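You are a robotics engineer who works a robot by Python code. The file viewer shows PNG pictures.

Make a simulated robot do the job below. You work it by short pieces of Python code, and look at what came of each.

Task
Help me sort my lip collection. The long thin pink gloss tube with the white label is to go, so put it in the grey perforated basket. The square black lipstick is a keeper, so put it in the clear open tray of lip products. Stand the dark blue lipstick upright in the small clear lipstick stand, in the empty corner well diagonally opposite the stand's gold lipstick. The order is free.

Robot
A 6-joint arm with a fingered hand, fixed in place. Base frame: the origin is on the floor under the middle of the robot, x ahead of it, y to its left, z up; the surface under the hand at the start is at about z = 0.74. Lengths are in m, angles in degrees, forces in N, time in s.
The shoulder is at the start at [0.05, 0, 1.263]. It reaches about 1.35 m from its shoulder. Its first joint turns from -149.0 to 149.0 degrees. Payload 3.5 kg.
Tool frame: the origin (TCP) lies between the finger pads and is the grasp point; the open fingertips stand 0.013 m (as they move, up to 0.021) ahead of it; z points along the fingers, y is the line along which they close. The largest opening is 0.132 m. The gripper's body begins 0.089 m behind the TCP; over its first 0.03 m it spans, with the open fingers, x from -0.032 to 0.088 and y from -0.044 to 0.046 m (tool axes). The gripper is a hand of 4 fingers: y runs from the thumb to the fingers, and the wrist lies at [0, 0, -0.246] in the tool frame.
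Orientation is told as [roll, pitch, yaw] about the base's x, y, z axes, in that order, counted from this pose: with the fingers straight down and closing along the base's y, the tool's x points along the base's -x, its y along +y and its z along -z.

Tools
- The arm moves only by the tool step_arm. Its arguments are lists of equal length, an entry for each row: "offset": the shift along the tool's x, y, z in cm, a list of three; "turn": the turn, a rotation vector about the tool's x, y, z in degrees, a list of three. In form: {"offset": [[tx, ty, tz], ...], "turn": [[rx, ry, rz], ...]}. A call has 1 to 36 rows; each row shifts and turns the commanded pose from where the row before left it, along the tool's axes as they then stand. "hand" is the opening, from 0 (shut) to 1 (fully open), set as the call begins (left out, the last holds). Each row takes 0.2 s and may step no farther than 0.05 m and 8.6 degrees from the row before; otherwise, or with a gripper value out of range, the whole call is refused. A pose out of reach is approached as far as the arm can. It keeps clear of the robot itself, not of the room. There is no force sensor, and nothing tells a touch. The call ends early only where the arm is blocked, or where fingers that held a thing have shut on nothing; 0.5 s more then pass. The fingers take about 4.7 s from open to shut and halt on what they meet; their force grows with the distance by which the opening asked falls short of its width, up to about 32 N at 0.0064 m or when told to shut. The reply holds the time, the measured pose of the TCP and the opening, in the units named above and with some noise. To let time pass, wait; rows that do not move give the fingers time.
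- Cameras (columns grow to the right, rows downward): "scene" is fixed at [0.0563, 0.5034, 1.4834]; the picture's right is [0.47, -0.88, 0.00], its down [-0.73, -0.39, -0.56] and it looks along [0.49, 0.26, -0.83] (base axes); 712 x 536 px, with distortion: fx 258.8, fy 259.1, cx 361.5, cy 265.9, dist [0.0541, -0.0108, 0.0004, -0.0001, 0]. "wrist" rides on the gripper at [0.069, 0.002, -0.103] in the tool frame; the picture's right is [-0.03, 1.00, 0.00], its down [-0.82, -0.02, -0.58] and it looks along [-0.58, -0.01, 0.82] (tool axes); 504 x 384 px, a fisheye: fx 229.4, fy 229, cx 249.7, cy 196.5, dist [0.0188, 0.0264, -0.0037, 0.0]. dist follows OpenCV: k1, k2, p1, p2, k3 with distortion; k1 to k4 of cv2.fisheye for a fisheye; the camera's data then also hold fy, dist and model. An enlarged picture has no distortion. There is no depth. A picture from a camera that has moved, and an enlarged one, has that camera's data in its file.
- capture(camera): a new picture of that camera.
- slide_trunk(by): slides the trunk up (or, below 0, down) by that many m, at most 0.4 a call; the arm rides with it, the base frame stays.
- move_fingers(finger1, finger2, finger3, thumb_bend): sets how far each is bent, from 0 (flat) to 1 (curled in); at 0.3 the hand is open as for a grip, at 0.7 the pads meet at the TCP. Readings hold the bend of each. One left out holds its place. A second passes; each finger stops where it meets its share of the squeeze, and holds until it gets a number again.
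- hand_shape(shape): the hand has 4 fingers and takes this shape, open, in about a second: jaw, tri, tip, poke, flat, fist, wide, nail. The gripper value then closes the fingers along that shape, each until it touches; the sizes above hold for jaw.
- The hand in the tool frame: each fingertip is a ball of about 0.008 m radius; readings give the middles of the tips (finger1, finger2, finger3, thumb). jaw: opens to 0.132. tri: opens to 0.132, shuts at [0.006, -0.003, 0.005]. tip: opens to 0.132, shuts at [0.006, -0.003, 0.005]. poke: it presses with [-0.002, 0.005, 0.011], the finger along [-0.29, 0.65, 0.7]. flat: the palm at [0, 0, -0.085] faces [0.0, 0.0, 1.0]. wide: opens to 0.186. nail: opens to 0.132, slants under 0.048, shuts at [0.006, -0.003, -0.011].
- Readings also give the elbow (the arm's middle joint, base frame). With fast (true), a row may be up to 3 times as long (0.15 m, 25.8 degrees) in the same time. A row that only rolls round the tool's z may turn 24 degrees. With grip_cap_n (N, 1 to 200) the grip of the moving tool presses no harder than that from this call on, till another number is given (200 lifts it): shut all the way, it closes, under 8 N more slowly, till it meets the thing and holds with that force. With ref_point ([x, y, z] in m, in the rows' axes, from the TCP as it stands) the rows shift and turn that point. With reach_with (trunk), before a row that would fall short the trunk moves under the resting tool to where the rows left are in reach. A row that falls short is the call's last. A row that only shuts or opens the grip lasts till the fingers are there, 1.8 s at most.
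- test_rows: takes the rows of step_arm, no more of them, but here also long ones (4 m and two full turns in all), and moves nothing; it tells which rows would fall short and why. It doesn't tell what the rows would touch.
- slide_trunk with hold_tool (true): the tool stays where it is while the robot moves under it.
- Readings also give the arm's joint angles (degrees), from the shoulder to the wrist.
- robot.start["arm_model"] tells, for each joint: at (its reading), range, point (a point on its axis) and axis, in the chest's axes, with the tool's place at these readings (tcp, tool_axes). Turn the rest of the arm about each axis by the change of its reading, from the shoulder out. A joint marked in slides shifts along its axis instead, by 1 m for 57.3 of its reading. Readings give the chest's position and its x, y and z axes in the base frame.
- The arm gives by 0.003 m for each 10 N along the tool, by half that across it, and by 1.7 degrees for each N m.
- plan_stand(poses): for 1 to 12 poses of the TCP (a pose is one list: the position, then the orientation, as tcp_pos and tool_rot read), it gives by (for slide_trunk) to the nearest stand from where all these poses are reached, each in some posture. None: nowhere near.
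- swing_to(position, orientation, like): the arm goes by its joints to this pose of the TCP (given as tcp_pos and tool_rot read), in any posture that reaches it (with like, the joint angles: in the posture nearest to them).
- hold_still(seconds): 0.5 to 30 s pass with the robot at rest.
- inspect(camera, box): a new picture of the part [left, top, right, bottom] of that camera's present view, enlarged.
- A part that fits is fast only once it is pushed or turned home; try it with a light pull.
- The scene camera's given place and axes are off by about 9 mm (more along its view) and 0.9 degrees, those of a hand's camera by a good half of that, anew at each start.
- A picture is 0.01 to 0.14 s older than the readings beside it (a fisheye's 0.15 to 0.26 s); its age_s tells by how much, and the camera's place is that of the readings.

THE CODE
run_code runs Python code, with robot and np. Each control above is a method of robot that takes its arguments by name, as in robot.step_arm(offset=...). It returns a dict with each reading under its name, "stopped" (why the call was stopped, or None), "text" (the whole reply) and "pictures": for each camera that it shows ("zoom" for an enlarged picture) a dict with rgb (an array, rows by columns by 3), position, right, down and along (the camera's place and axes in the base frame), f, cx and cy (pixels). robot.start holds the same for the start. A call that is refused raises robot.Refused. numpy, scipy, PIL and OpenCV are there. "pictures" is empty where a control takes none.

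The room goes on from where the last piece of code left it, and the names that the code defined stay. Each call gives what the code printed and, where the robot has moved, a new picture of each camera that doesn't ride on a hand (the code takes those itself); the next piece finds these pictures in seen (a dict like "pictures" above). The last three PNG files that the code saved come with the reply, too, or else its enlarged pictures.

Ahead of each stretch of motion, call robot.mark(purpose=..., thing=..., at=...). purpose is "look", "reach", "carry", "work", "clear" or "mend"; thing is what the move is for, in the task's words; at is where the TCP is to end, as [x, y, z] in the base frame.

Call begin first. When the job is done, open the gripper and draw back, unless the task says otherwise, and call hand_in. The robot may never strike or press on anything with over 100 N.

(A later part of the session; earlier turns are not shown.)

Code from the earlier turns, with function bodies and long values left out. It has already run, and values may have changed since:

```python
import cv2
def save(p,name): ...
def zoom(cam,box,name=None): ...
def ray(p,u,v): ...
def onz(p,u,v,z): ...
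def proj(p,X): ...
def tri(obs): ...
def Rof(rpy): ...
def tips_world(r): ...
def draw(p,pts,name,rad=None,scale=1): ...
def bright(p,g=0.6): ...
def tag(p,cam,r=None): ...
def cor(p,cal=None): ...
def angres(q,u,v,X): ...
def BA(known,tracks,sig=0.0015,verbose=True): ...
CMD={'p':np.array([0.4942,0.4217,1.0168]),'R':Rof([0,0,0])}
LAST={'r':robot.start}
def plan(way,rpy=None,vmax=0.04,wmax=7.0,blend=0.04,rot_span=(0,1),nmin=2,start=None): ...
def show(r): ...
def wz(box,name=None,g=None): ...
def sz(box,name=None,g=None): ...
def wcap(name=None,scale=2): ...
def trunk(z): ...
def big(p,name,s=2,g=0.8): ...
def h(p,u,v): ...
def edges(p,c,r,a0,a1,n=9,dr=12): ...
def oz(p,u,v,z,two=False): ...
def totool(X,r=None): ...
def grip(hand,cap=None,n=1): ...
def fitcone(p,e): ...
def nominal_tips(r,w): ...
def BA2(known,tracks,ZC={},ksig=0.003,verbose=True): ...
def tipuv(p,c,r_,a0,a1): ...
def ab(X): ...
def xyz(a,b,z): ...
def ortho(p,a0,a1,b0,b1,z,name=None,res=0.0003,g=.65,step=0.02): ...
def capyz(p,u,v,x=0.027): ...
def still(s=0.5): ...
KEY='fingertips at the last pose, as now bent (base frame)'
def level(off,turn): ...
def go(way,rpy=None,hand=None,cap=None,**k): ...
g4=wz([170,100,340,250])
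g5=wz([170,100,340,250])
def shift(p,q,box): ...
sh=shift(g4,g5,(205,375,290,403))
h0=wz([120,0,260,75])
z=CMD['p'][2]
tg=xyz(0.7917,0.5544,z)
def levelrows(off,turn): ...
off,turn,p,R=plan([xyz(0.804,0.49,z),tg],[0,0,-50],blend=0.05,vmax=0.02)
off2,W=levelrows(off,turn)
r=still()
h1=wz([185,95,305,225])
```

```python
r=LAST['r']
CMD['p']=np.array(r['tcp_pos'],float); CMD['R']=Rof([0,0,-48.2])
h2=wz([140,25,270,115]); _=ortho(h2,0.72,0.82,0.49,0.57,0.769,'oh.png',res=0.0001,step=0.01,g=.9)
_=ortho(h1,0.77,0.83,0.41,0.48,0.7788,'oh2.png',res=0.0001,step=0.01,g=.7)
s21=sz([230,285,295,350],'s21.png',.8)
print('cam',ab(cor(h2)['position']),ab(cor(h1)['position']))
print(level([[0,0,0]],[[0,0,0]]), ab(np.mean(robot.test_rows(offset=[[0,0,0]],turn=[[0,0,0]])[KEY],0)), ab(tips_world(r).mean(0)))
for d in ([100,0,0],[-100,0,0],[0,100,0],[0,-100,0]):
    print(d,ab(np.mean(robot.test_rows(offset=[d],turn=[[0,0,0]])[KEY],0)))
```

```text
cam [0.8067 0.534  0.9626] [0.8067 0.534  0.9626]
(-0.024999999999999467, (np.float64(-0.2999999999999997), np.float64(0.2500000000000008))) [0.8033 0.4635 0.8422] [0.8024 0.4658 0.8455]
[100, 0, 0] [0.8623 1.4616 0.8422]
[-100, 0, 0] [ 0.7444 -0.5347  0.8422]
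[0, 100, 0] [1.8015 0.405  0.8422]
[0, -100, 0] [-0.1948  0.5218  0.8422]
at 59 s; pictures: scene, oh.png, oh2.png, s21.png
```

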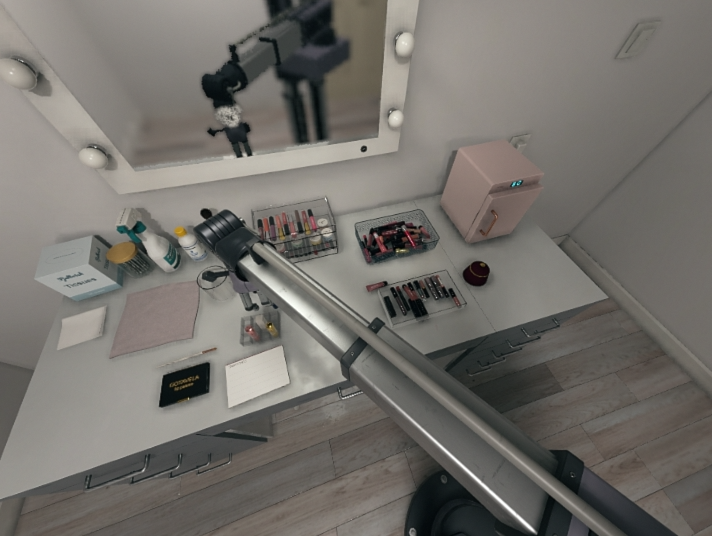

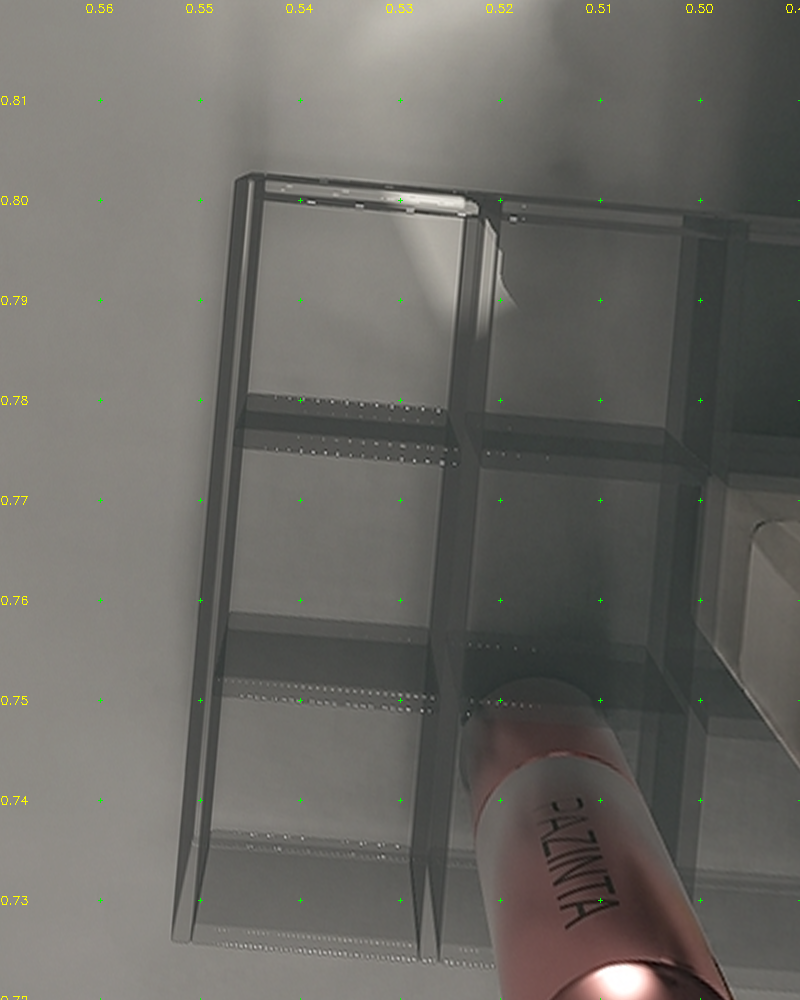

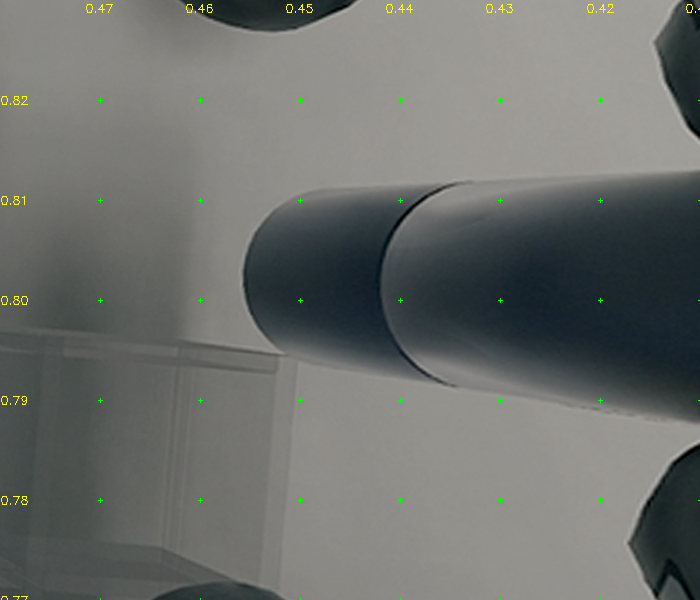

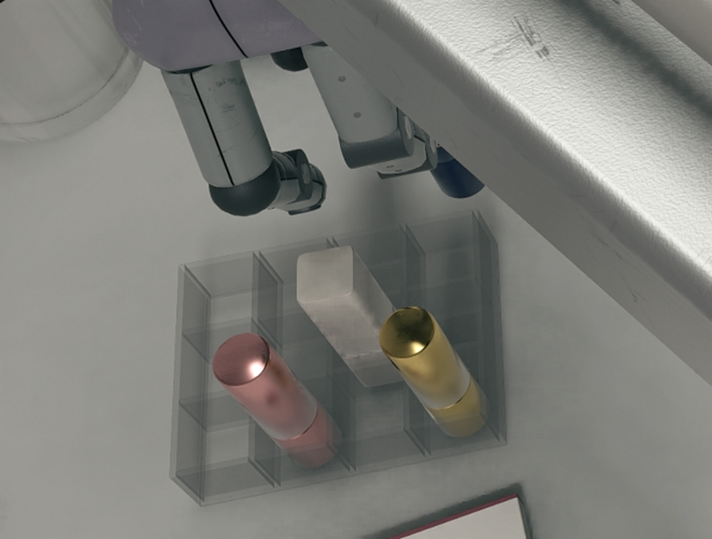

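```python
tg=CMD['p']+xyz(-0.0144,0.0874,0)
off,turn,p,R=plan([tg],vmax=0.025)
print(len(off),level(off,turn))
dz,rng=level(off,turn)
off[0][2]+=float(np.clip(0.0,rng[0]+.05,rng[1]-.05))
r=robot.step_arm(offset=off,turn=turn); LAST['r']=r; CMD['p'],CMD['R']=p,R; print(r['text'])
r=still()
h3=wz([205,115,295,205]); big(h3,'h3.png',g=.8)
_=ortho(h3,0.74,0.82,0.49,0.57,0.769,'oh.png',res=0.0001,step=0.01,g=.7)
s22=sz([225,280,290,345],'s22.png',.8)
print('cam',ab(cor(h3)['position']))
```

```text
5 (-0.14999999999999958, (np.float64(-0.24999999999999967), np.float64(-0.04999999999999949)))
clock: 60.4
tcp_pos: [0.1689, 0.9495, 0.8496]
tool_rot: [0.0, -0.2, -48.2]
grip_width: 0.0369
shape: fingers
bend: [0.61, 0.65, 0.64, 0.57]
fingertips: [[0.0186, 0.0225, 0.0051], [-0.0181, 0.0149, 0.0068], [-0.0177, -0.0168, 0.0055], [0.018, -0.0289, 0.0047]]
joint angles: [-82.9, 0.0, 13.8, 13.6, -0.3, -90.1, 41.1]
elbow: [0.1552, 0.8528, 1.0991]
joints allow a turn about the tool's z of: [0.0, 0.0]
trunk travel left (down, up): [-0.762, 0.208]
chest position: [-0.001, -0.0, 1.0963]
chest axes: [[1.0, 0.0, 0.0], [0.0, 1.0, 0.0], [0.0, 0.0, 1.0]]
stopped None | t 60.9 tcp [0.1689, 0.9495, 0.8496] rot [0.0, -0.2, -48.2] w 0.0369 bend [0.61, 0.65, 0.64, 0.57]
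 tips [[0.0186, 0.0225, 0.0051], [-0.0181, 0.0149, 0.0068], [-0.0177, -0.0168, 0.0055], [0.018, -0.0289, 0.0047]] joints [-82.9, 0.0, 13.8, 13.6, -0.2, -90.0, 41.1] trunk [-0.762, 0.208]
 ab [0.7908 0.552  0.8496]
cam [0.7941 0.6194 0.9622]
at 61 s; pictures: scene, h3.png, oh.png, s22.png
```

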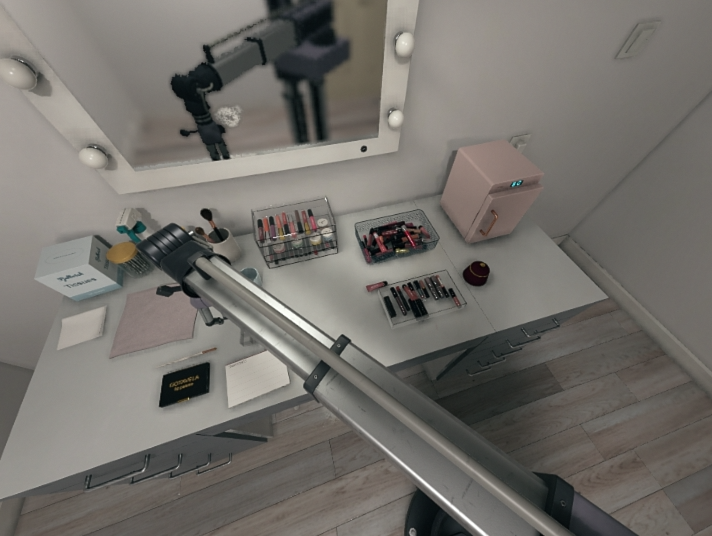

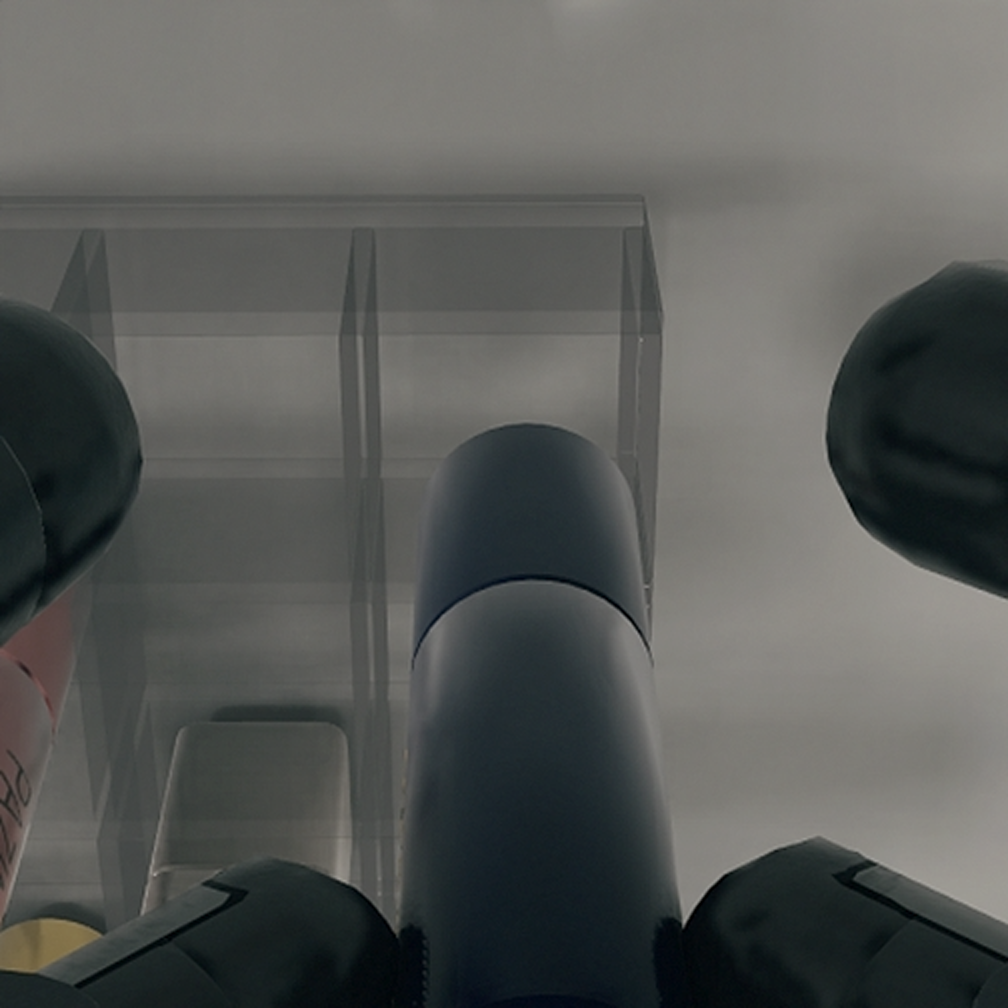

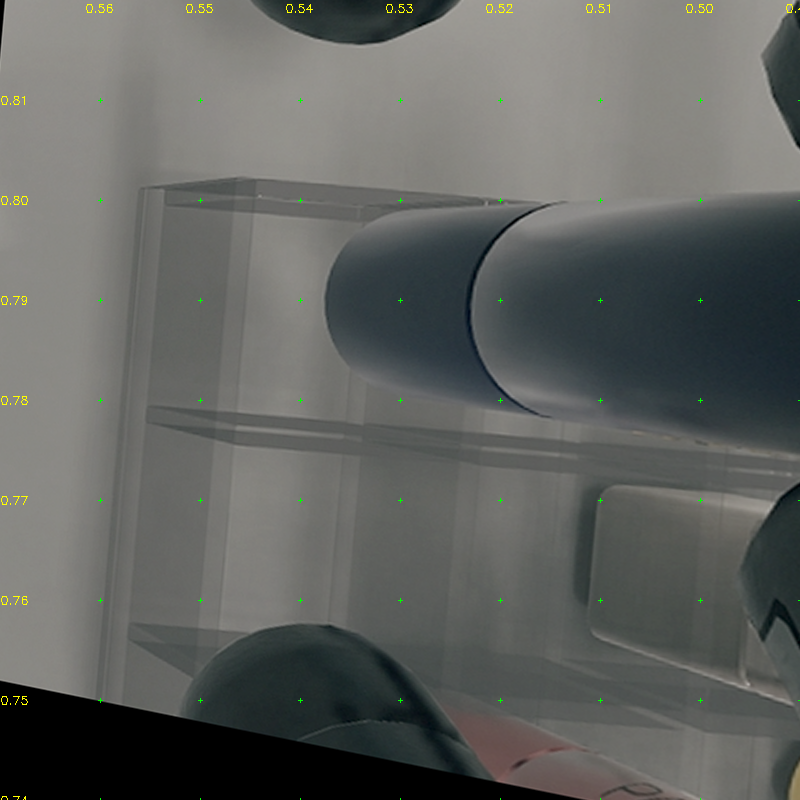

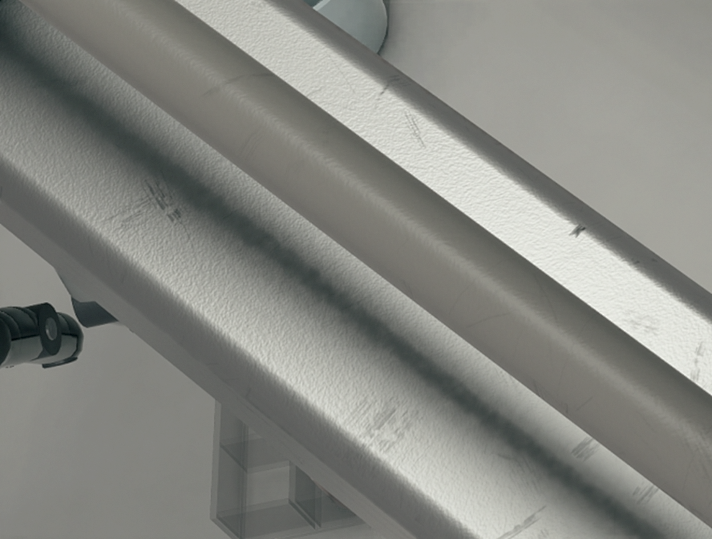

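```python
tg=CMD['p']+xyz(-0.0022,0.0008,0)
off,turn,p,R=plan([tg],nmin=1)
dz,rng=level(off,turn); print(dz,rng); off[0][2]+=dz
r=robot.step_arm(offset=off,turn=turn); LAST['r']=r; CMD['p'],CMD['R']=p,R
r=still()
h4=wz([205,115,295,205]); big(h4,'h4.png',g=.8)
_=ortho(h4,0.74,0.82,0.49,0.57,0.769,'oh.png',res=0.0001,step=0.01,g=.7)
print('cam',ab(cor(h4)['position']))
```

```text
-0.1749999999999996 (np.float64(-0.3999999999999998), np.float64(0.0500000000000006))
stopped None | t 62.0 tcp [0.1673, 0.949, 0.8503] rot [0.0, -0.2, -48.2] w 0.0369 bend [0.61, 0.65, 0.64, 0.57]
 tips [[0.0186, 0.0225, 0.0051], [-0.0181, 0.0149, 0.0068], [-0.0177, -0.0168, 0.0055], [0.018, -0.0289, 0.0047]] joints [-83.0, 0.0, 13.7, 13.6, -0.2, -90.0, 41.1] trunk [-0.762, 0.208]
 ab [0.7893 0.5527 0.8503]
cam [0.7919 0.62   0.9623]
at 62 s; pictures: scene, h4.png, oh.png
```

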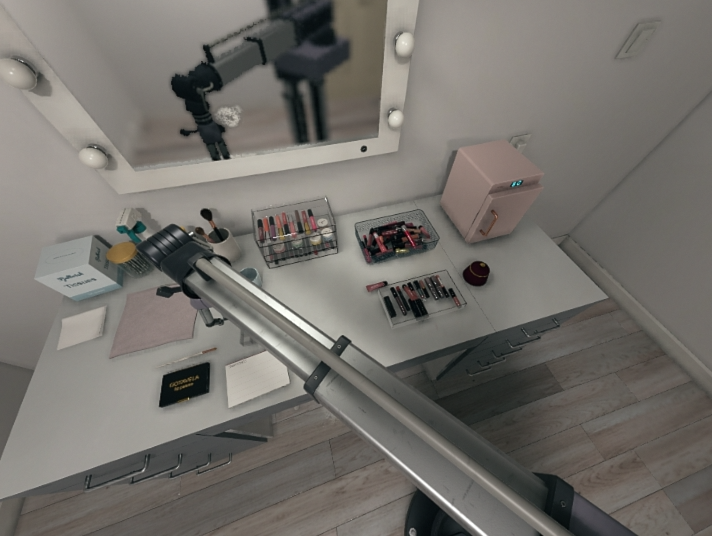

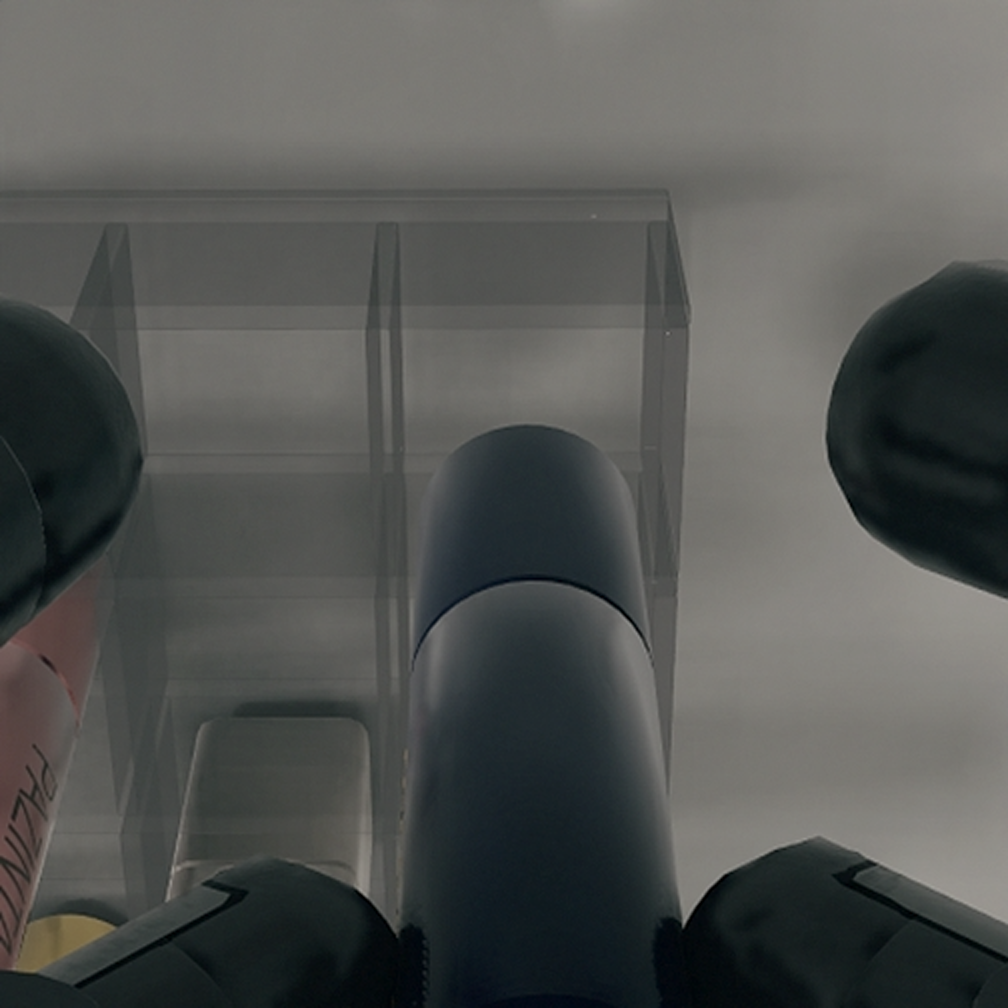

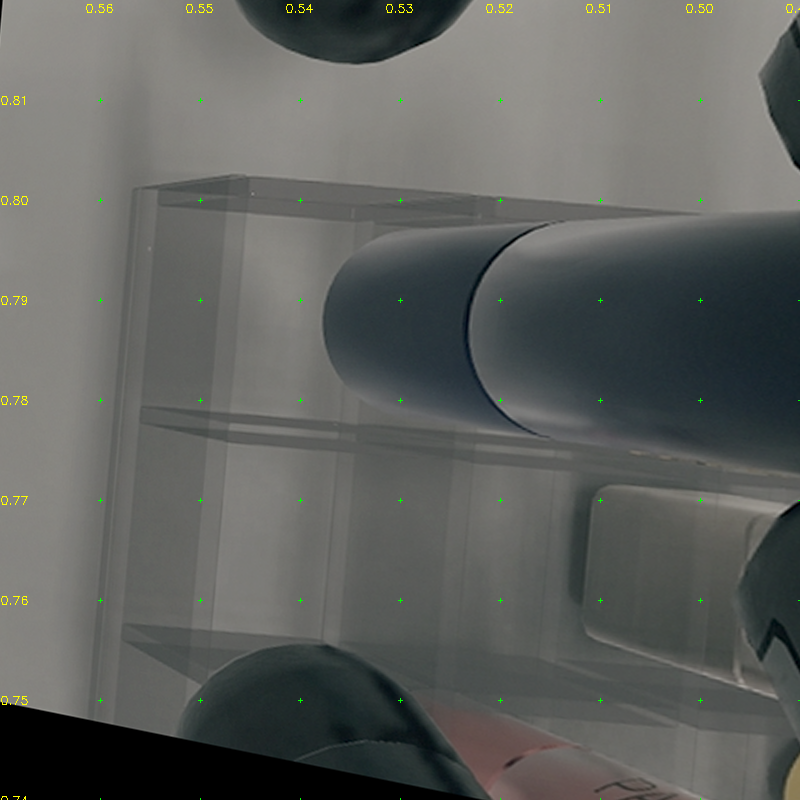

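```python
CMD['p'][2]=0.850
r=trunk(0.8365)
r=still()
h5=wz([205,115,295,205]); big(h5,'h5.png',g=.8)
_=ortho(h5,0.74,0.82,0.49,0.57,0.769,'oh.png',res=0.0001,step=0.01,g=.7)
print(shift(h4,h5,(220,280,312,320)))
```

```text
stopped None | t 62.7 tcp [0.168, 0.9484, 0.8364] rot [0.0, -0.2, -48.2] w 0.0369 bend [0.61, 0.65, 0.64, 0.57]
 tips [[0.0186, 0.0225, 0.0051], [-0.0181, 0.0149, 0.0068], [-0.0177, -0.0168, 0.0055], [0.018, -0.0289, 0.0047]] joints [-83.0, 0.0, 13.7, 13.6, -0.2, -90.0, 41.1] trunk [-0.748, 0.222]
 err mm [ 2.4048 -0.2288 -0.1   ] chest [0.0001, 0.0001, 1.0833]
stopped None | t 63.2 tcp [0.1679, 0.9483, 0.8369] rot [0.1, -0.2, -48.2] w 0.0369 bend [0.61, 0.65, 0.64, 0.57]
 tips [[0.0186, 0.0225, 0.0051], [-0.0181, 0.0149, 0.0068], [-0.0177, -0.0168, 0.0055], [0.018, -0.0289, 0.0047]] joints [-83.0, 0.0, 13.7, 13.6, -0.2, -90.0, 41.1] trunk [-0.748, 0.222]
 ab [0.7893 0.5518 0.8369]
(np.int64(0), np.int64(0), np.float32(0.98022425))
at 63 s; pictures: scene, h5.png, oh.png
```

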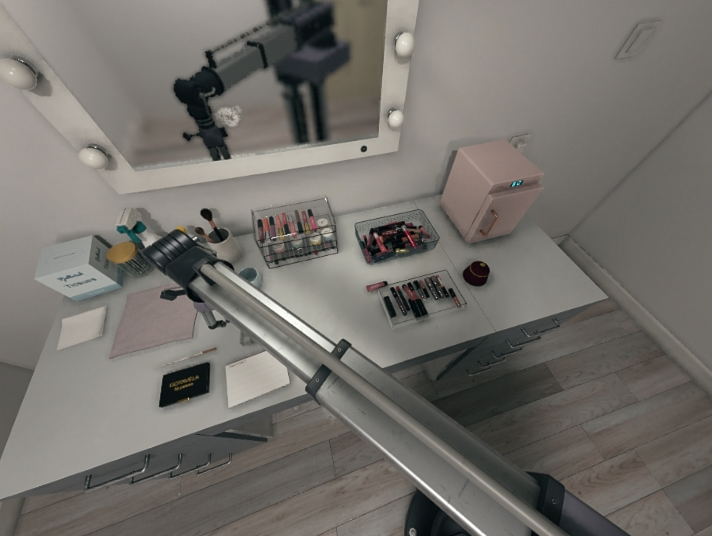

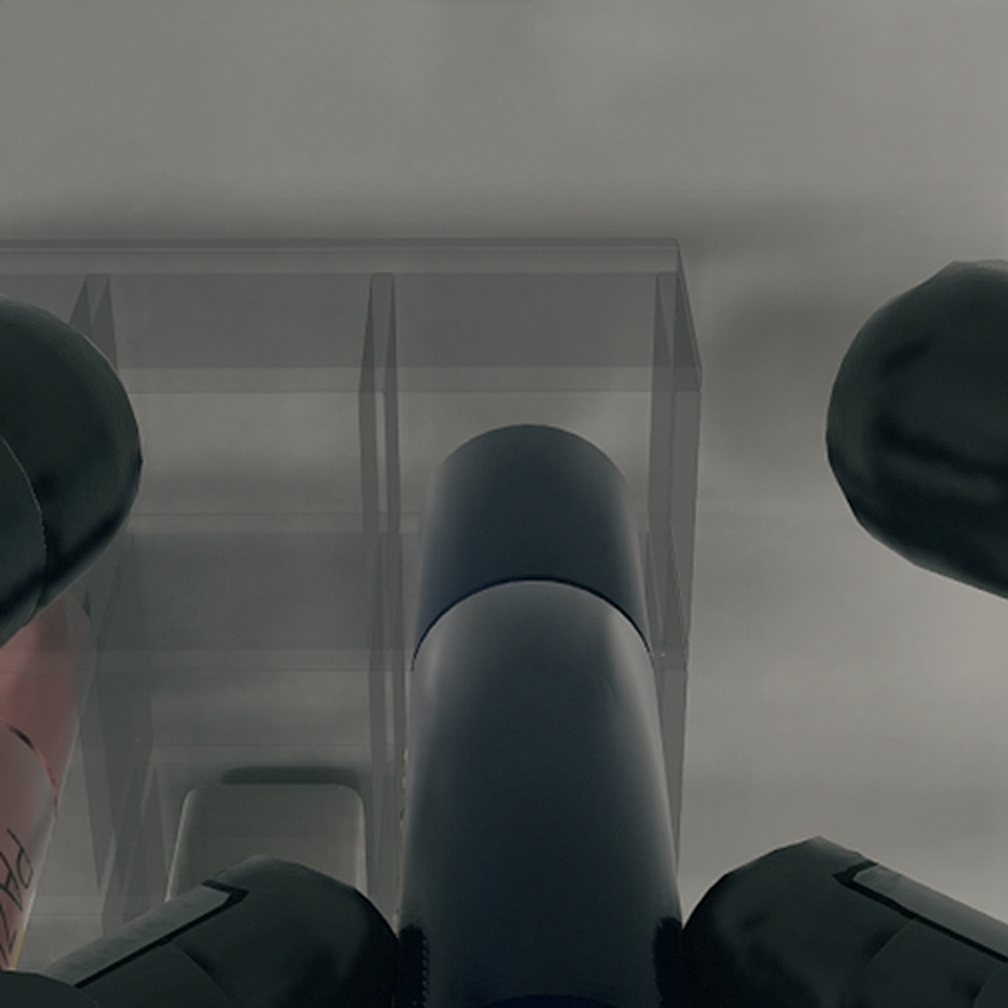

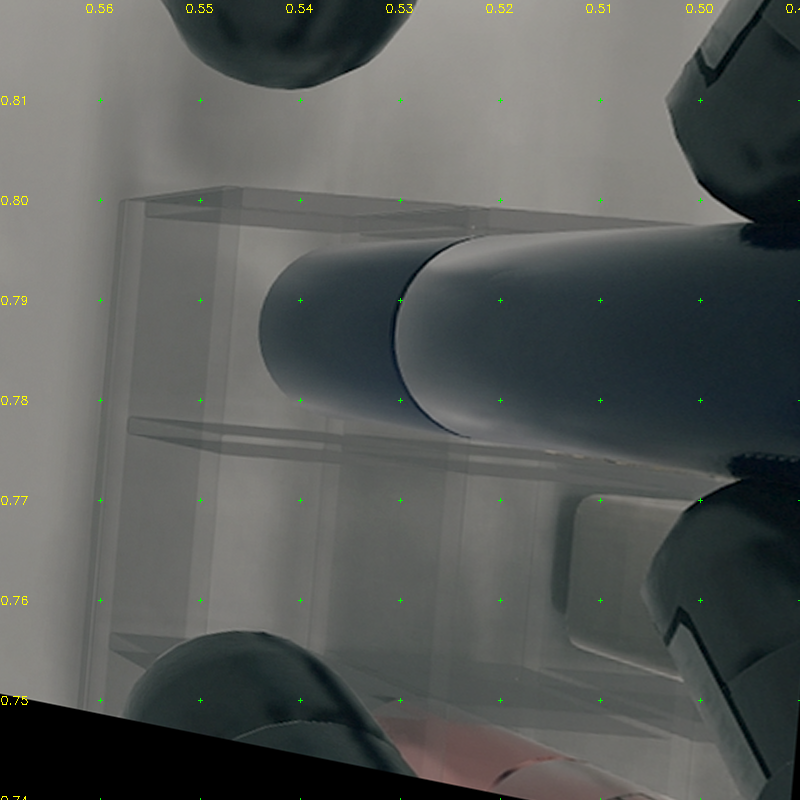

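```python
r=trunk(0.8146)
r=still()
h6=wz([205,115,295,205]); print(shift(h4,h6,(220,280,312,320)))
h7=wz([170,100,340,250]); big(h7,'h7.png',g=.7)
_=ortho(h7,0.74,0.82,0.49,0.57,0.769,'oh.png',res=0.0001,step=0.01,g=.7)
```

```text
stopped None | t 64.2 tcp [0.168, 0.9485, 0.8165] rot [0.1, -0.2, -48.2] w 0.0369 bend [0.61, 0.65, 0.64, 0.57]
 tips [[0.0186, 0.0225, 0.0051], [-0.0181, 0.0149, 0.0068], [-0.0177, -0.0168, 0.0055], [0.018, -0.0289, 0.0047]] joints [-83.0, 0.0, 13.7, 13.6, -0.2, -90.0, 41.1] trunk [-0.726, 0.244]
 err mm [ 2.4048 -0.1288  1.9   ] chest [0.0004, -0.0003, 1.0608]
stopped None | t 64.7 tcp [0.168, 0.9485, 0.8165] rot [0.1, -0.2, -48.2] w 0.0369 bend [0.61, 0.65, 0.64, 0.57]
 tips [[0.0186, 0.0225, 0.0051], [-0.0181, 0.0149, 0.0068], [-0.0177, -0.0168, 0.0055], [0.018, -0.0289, 0.0047]] joints [-83.0, 0.0, 13.7, 13.6, -0.2, -90.0, 41.1] trunk [-0.726, 0.244]
 ab [0.7895 0.5519 0.8165]
(np.int64(0), np.int64(-1), np.float32(0.910573))
at 65 s; pictures: scene, h7.png, oh.png
```

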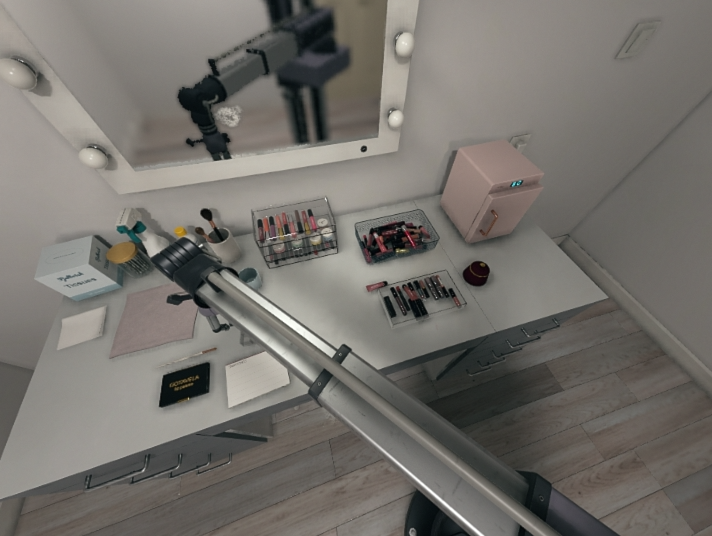

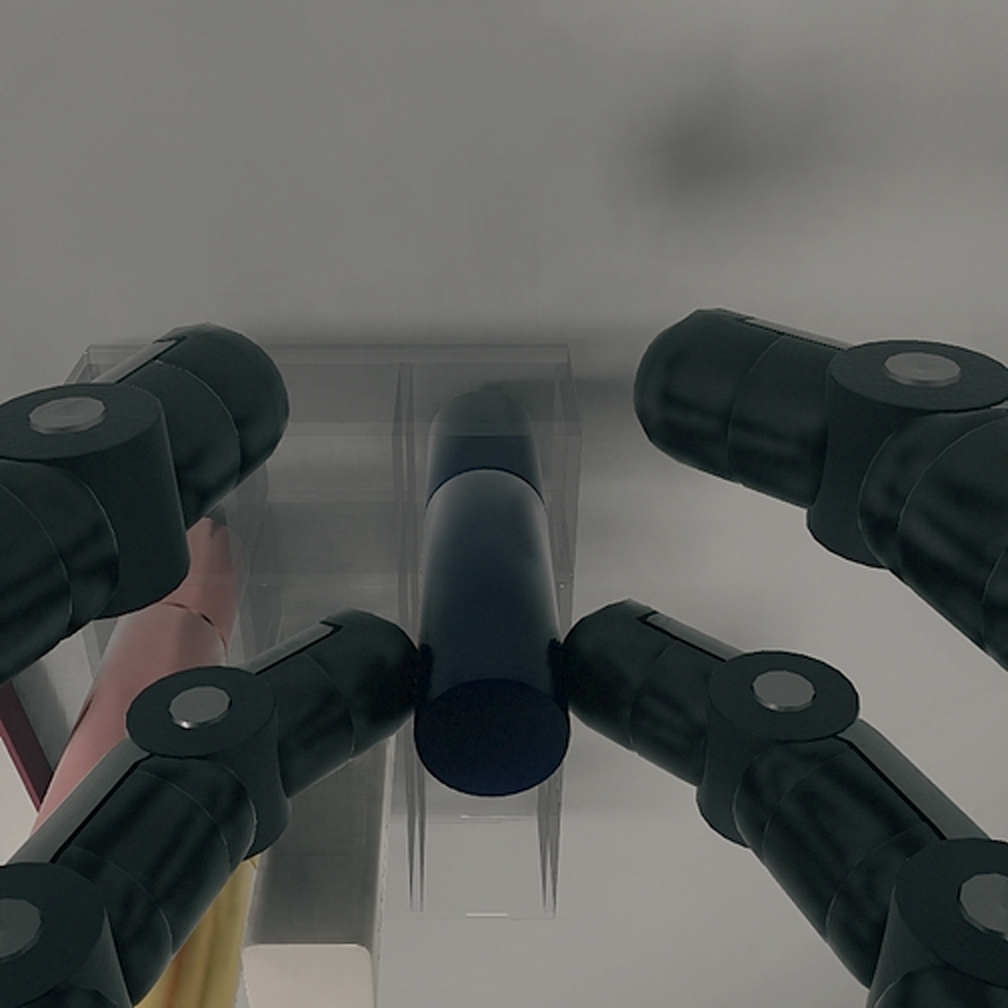

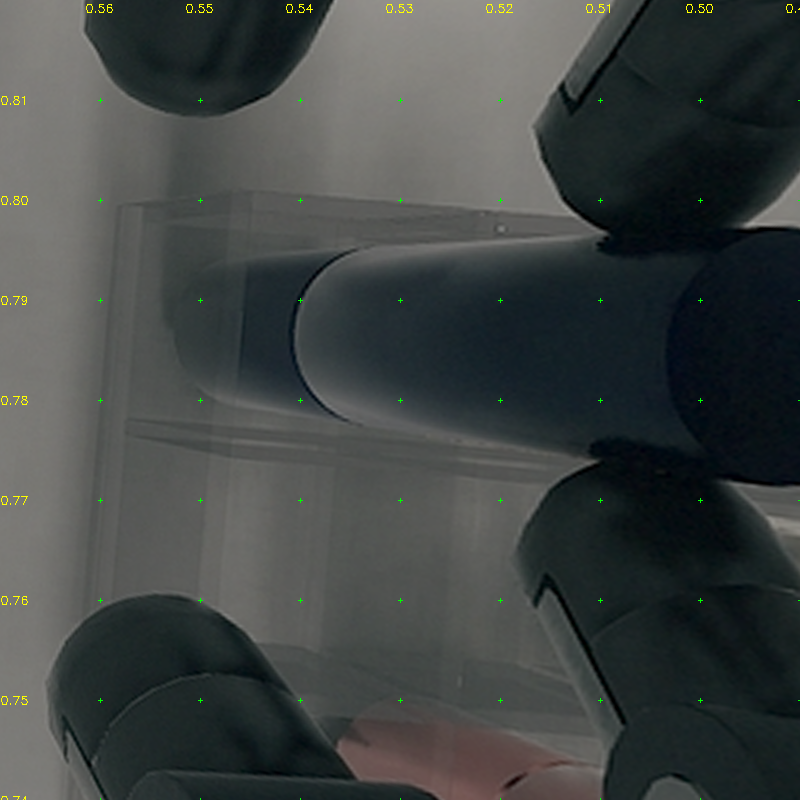

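```python
robot.mark(purpose="clear",thing="dark blue lipstick",at=[0.168,0.9485,0.92])
r=grip(0.27)
r=still()
h8=wz([170,100,340,250]); big(h8,'h8.png',g=.7)
```

```text
stopped None | t 66.0 tcp [0.168, 0.9485, 0.8165] rot [0.1, -0.2, -48.2] w 0.035 bend [0.6, 0.59, 0.59, 0.59]
 tips [[0.018, 0.0249, 0.0048], [-0.0181, 0.0261, 0.0066], [-0.0181, -0.0262, 0.0043], [0.0175, -0.0256, 0.0054]] joints [-83.0, 0.0, 13.7, 13.6, -0.2, -90.1, 41.1] trunk [-0.726, 0.244]
stopped None | t 66.5 tcp [0.168, 0.9485, 0.8165] rot [0.1, -0.2, -48.2] w 0.035 bend [0.6, 0.59, 0.59, 0.59]
 tips [[0.018, 0.0249, 0.0048], [-0.0181, 0.0261, 0.0066], [-0.0181, -0.0262, 0.0043], [0.0175, -0.0256, 0.0054]] joints [-83.0, 0.0, 13.7, 13.6, -0.2, -90.0, 41.1] trunk [-0.726, 0.244]
 ab [0.7895 0.5519 0.8165]
at 67 s; pictures: scene, h8.png
```

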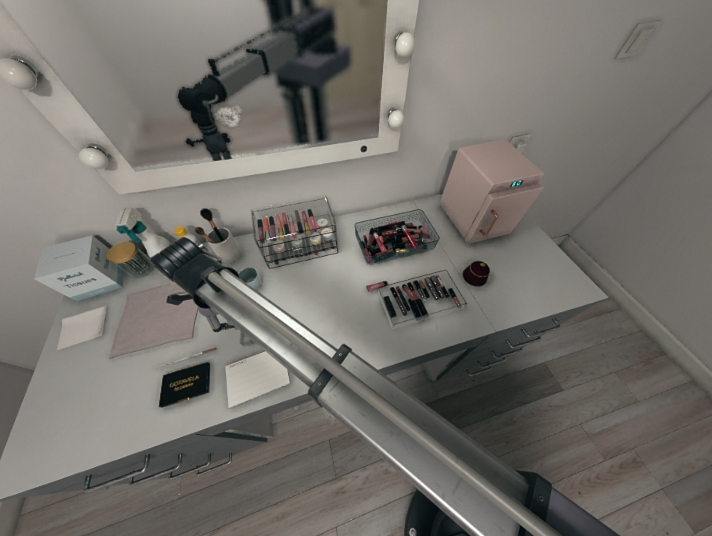

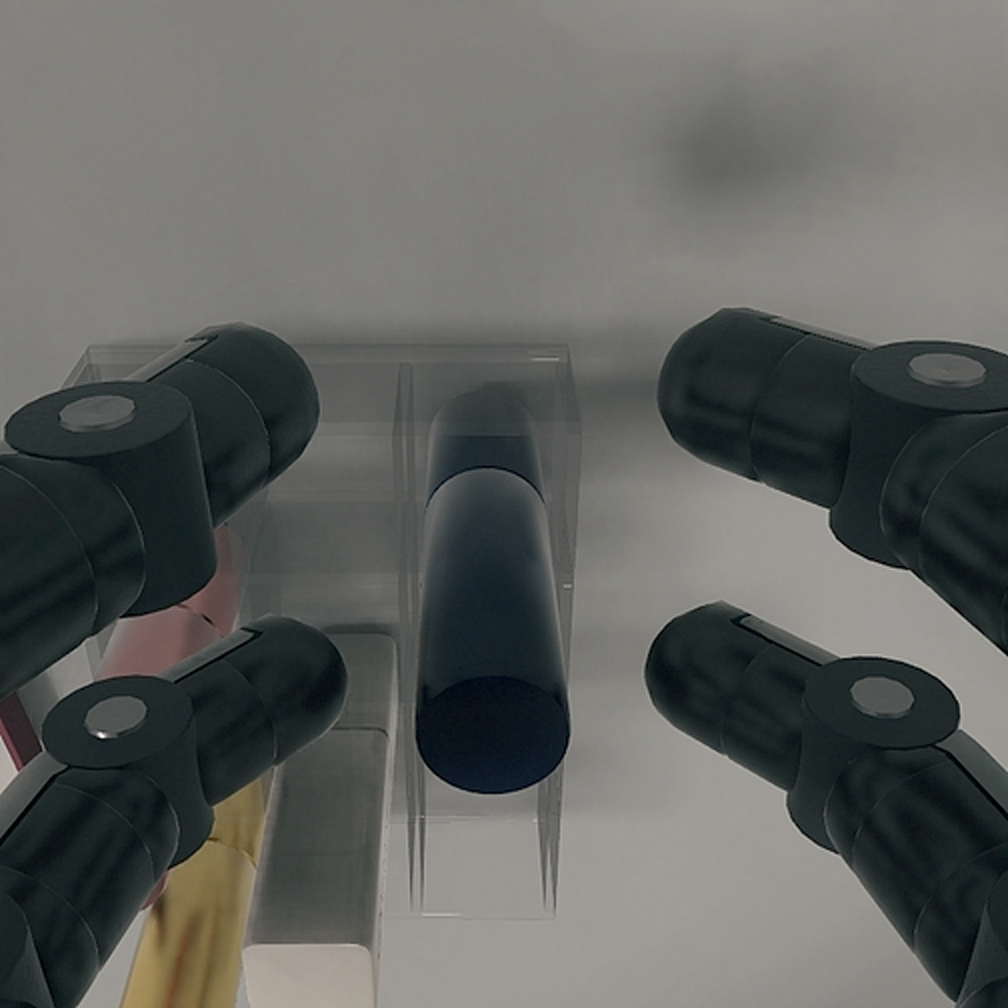

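```python
tg=xyz(0.58,0.36,0.92)
robot.mark(purpose="clear",thing="dark blue lipstick",at=[float(v) for v in tg])
r=trunk(0.92)
CMD['p']=np.array(r['tcp_pos'],float); tg[2]=CMD['p'][2]
off,turn,p,R=plan([tg],vmax=0.045)
off2,W=levelrows(off,turn); print(W.T,np.cumsum(np.array(off2)[:,2]))
r=robot.step_arm(offset=off2,turn=turn,hand=1.0); LAST['r']=r; print(r['text'])
fa=sz([225,290,295,352],'fa.png',.8)
fb=sz([360,258,475,340],'fb.png',.8)
fc=sz([345,197,448,275],'fc.png',.8)
```

```text
stopped None | t 68.2 tcp [0.1674, 0.9475, 0.9208] rot [0.1, -0.2, -48.2] w 0.035 bend [0.6, 0.59, 0.59, 0.59]
 tips [[0.018, 0.0249, 0.0048], [-0.0181, 0.0261, 0.0066], [-0.0181, -0.0262, 0.0043], [0.0175, -0.0256, 0.0054]] joints [-83.0, 0.0, 13.7, 13.6, -0.2, -90.0, 41.1] trunk [-0.832, 0.138]
 err mm [ 1.8048 -1.1288  0.8   ] chest [-0.0002, -0.001, 1.1674]
[[-0.2  -0.15 -0.35 -0.2  -0.4  -0.2  -0.15 -0.2 ]
 [ 0.25  0.3   0.1   0.25  0.05  0.25  0.3   0.25]] [ 0.025  0.1   -0.025 -0.    -0.175 -0.15  -0.075 -0.05 ]
clock: 70.3
tcp_pos: [0.1566, 0.6671, 0.921]
tool_rot: [0.2, -0.3, -48.1]
grip_width: 0.1317
shape: jaw
bend: [0.3, 0.3, 0.3, 0.3]
fingertips: [[0.0184, 0.074, 0.0043], [-0.0176, 0.074, 0.0052], [-0.0178, -0.0741, 0.0051], [0.0179, -0.0734, 0.0047]]
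joint angles: [-81.0, 0.0, 5.6, 5.5, -0.2, -90.0, 39.1]
elbow: [0.1409, 0.5683, 1.1684]
joints allow a turn about the tool's z of: [130.0, -210.0]
trunk travel left (down, up): [-0.832, 0.138]
chest position: [-0.0002, -0.0012, 1.1674]
chest axes: [[1.0, 0.0, 0.0], [0.0, 1.0, 0.0], [0.0, 0.0, 1.0]]
at 70 s; pictures: scene, fa.png, fb.png, fc.png
```

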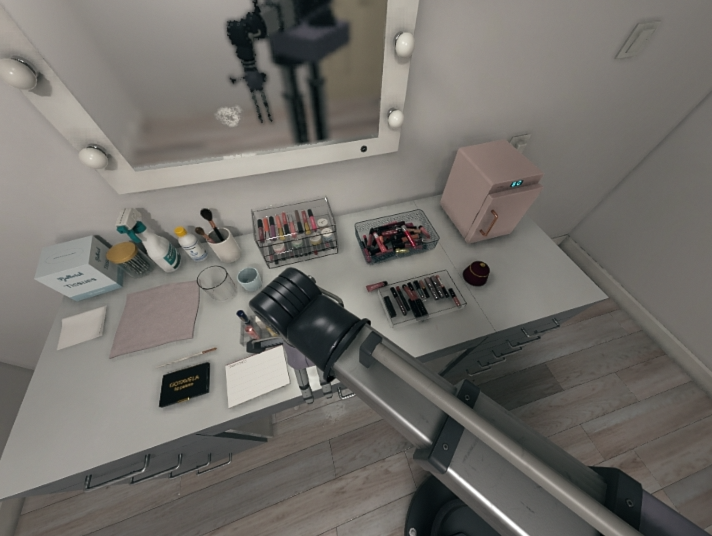

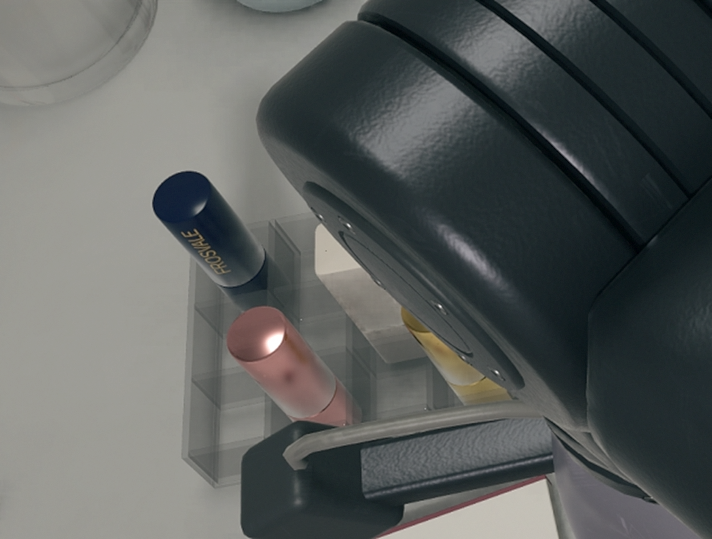

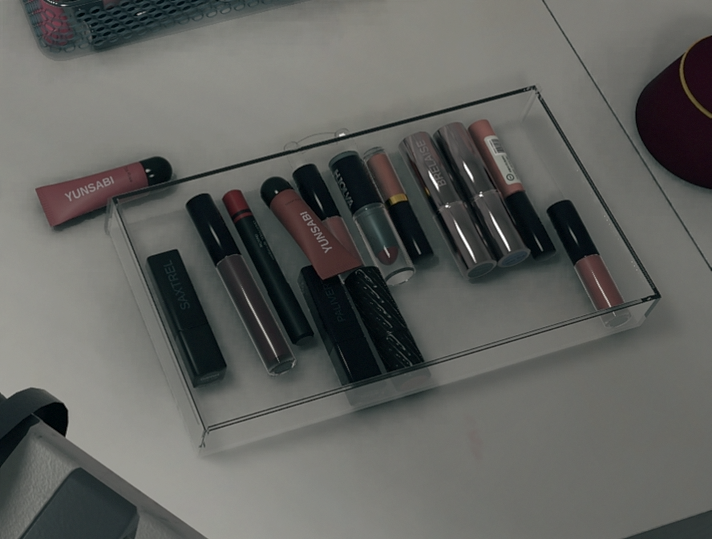

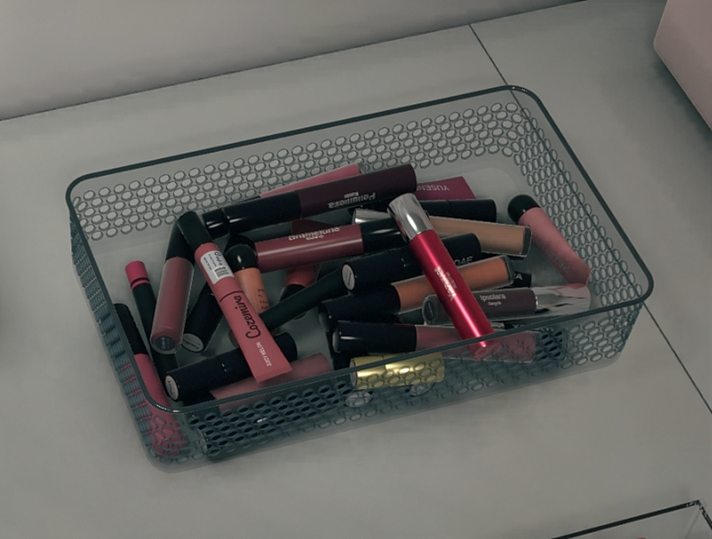

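Request:
hand_in()

```text
Handed in.
```

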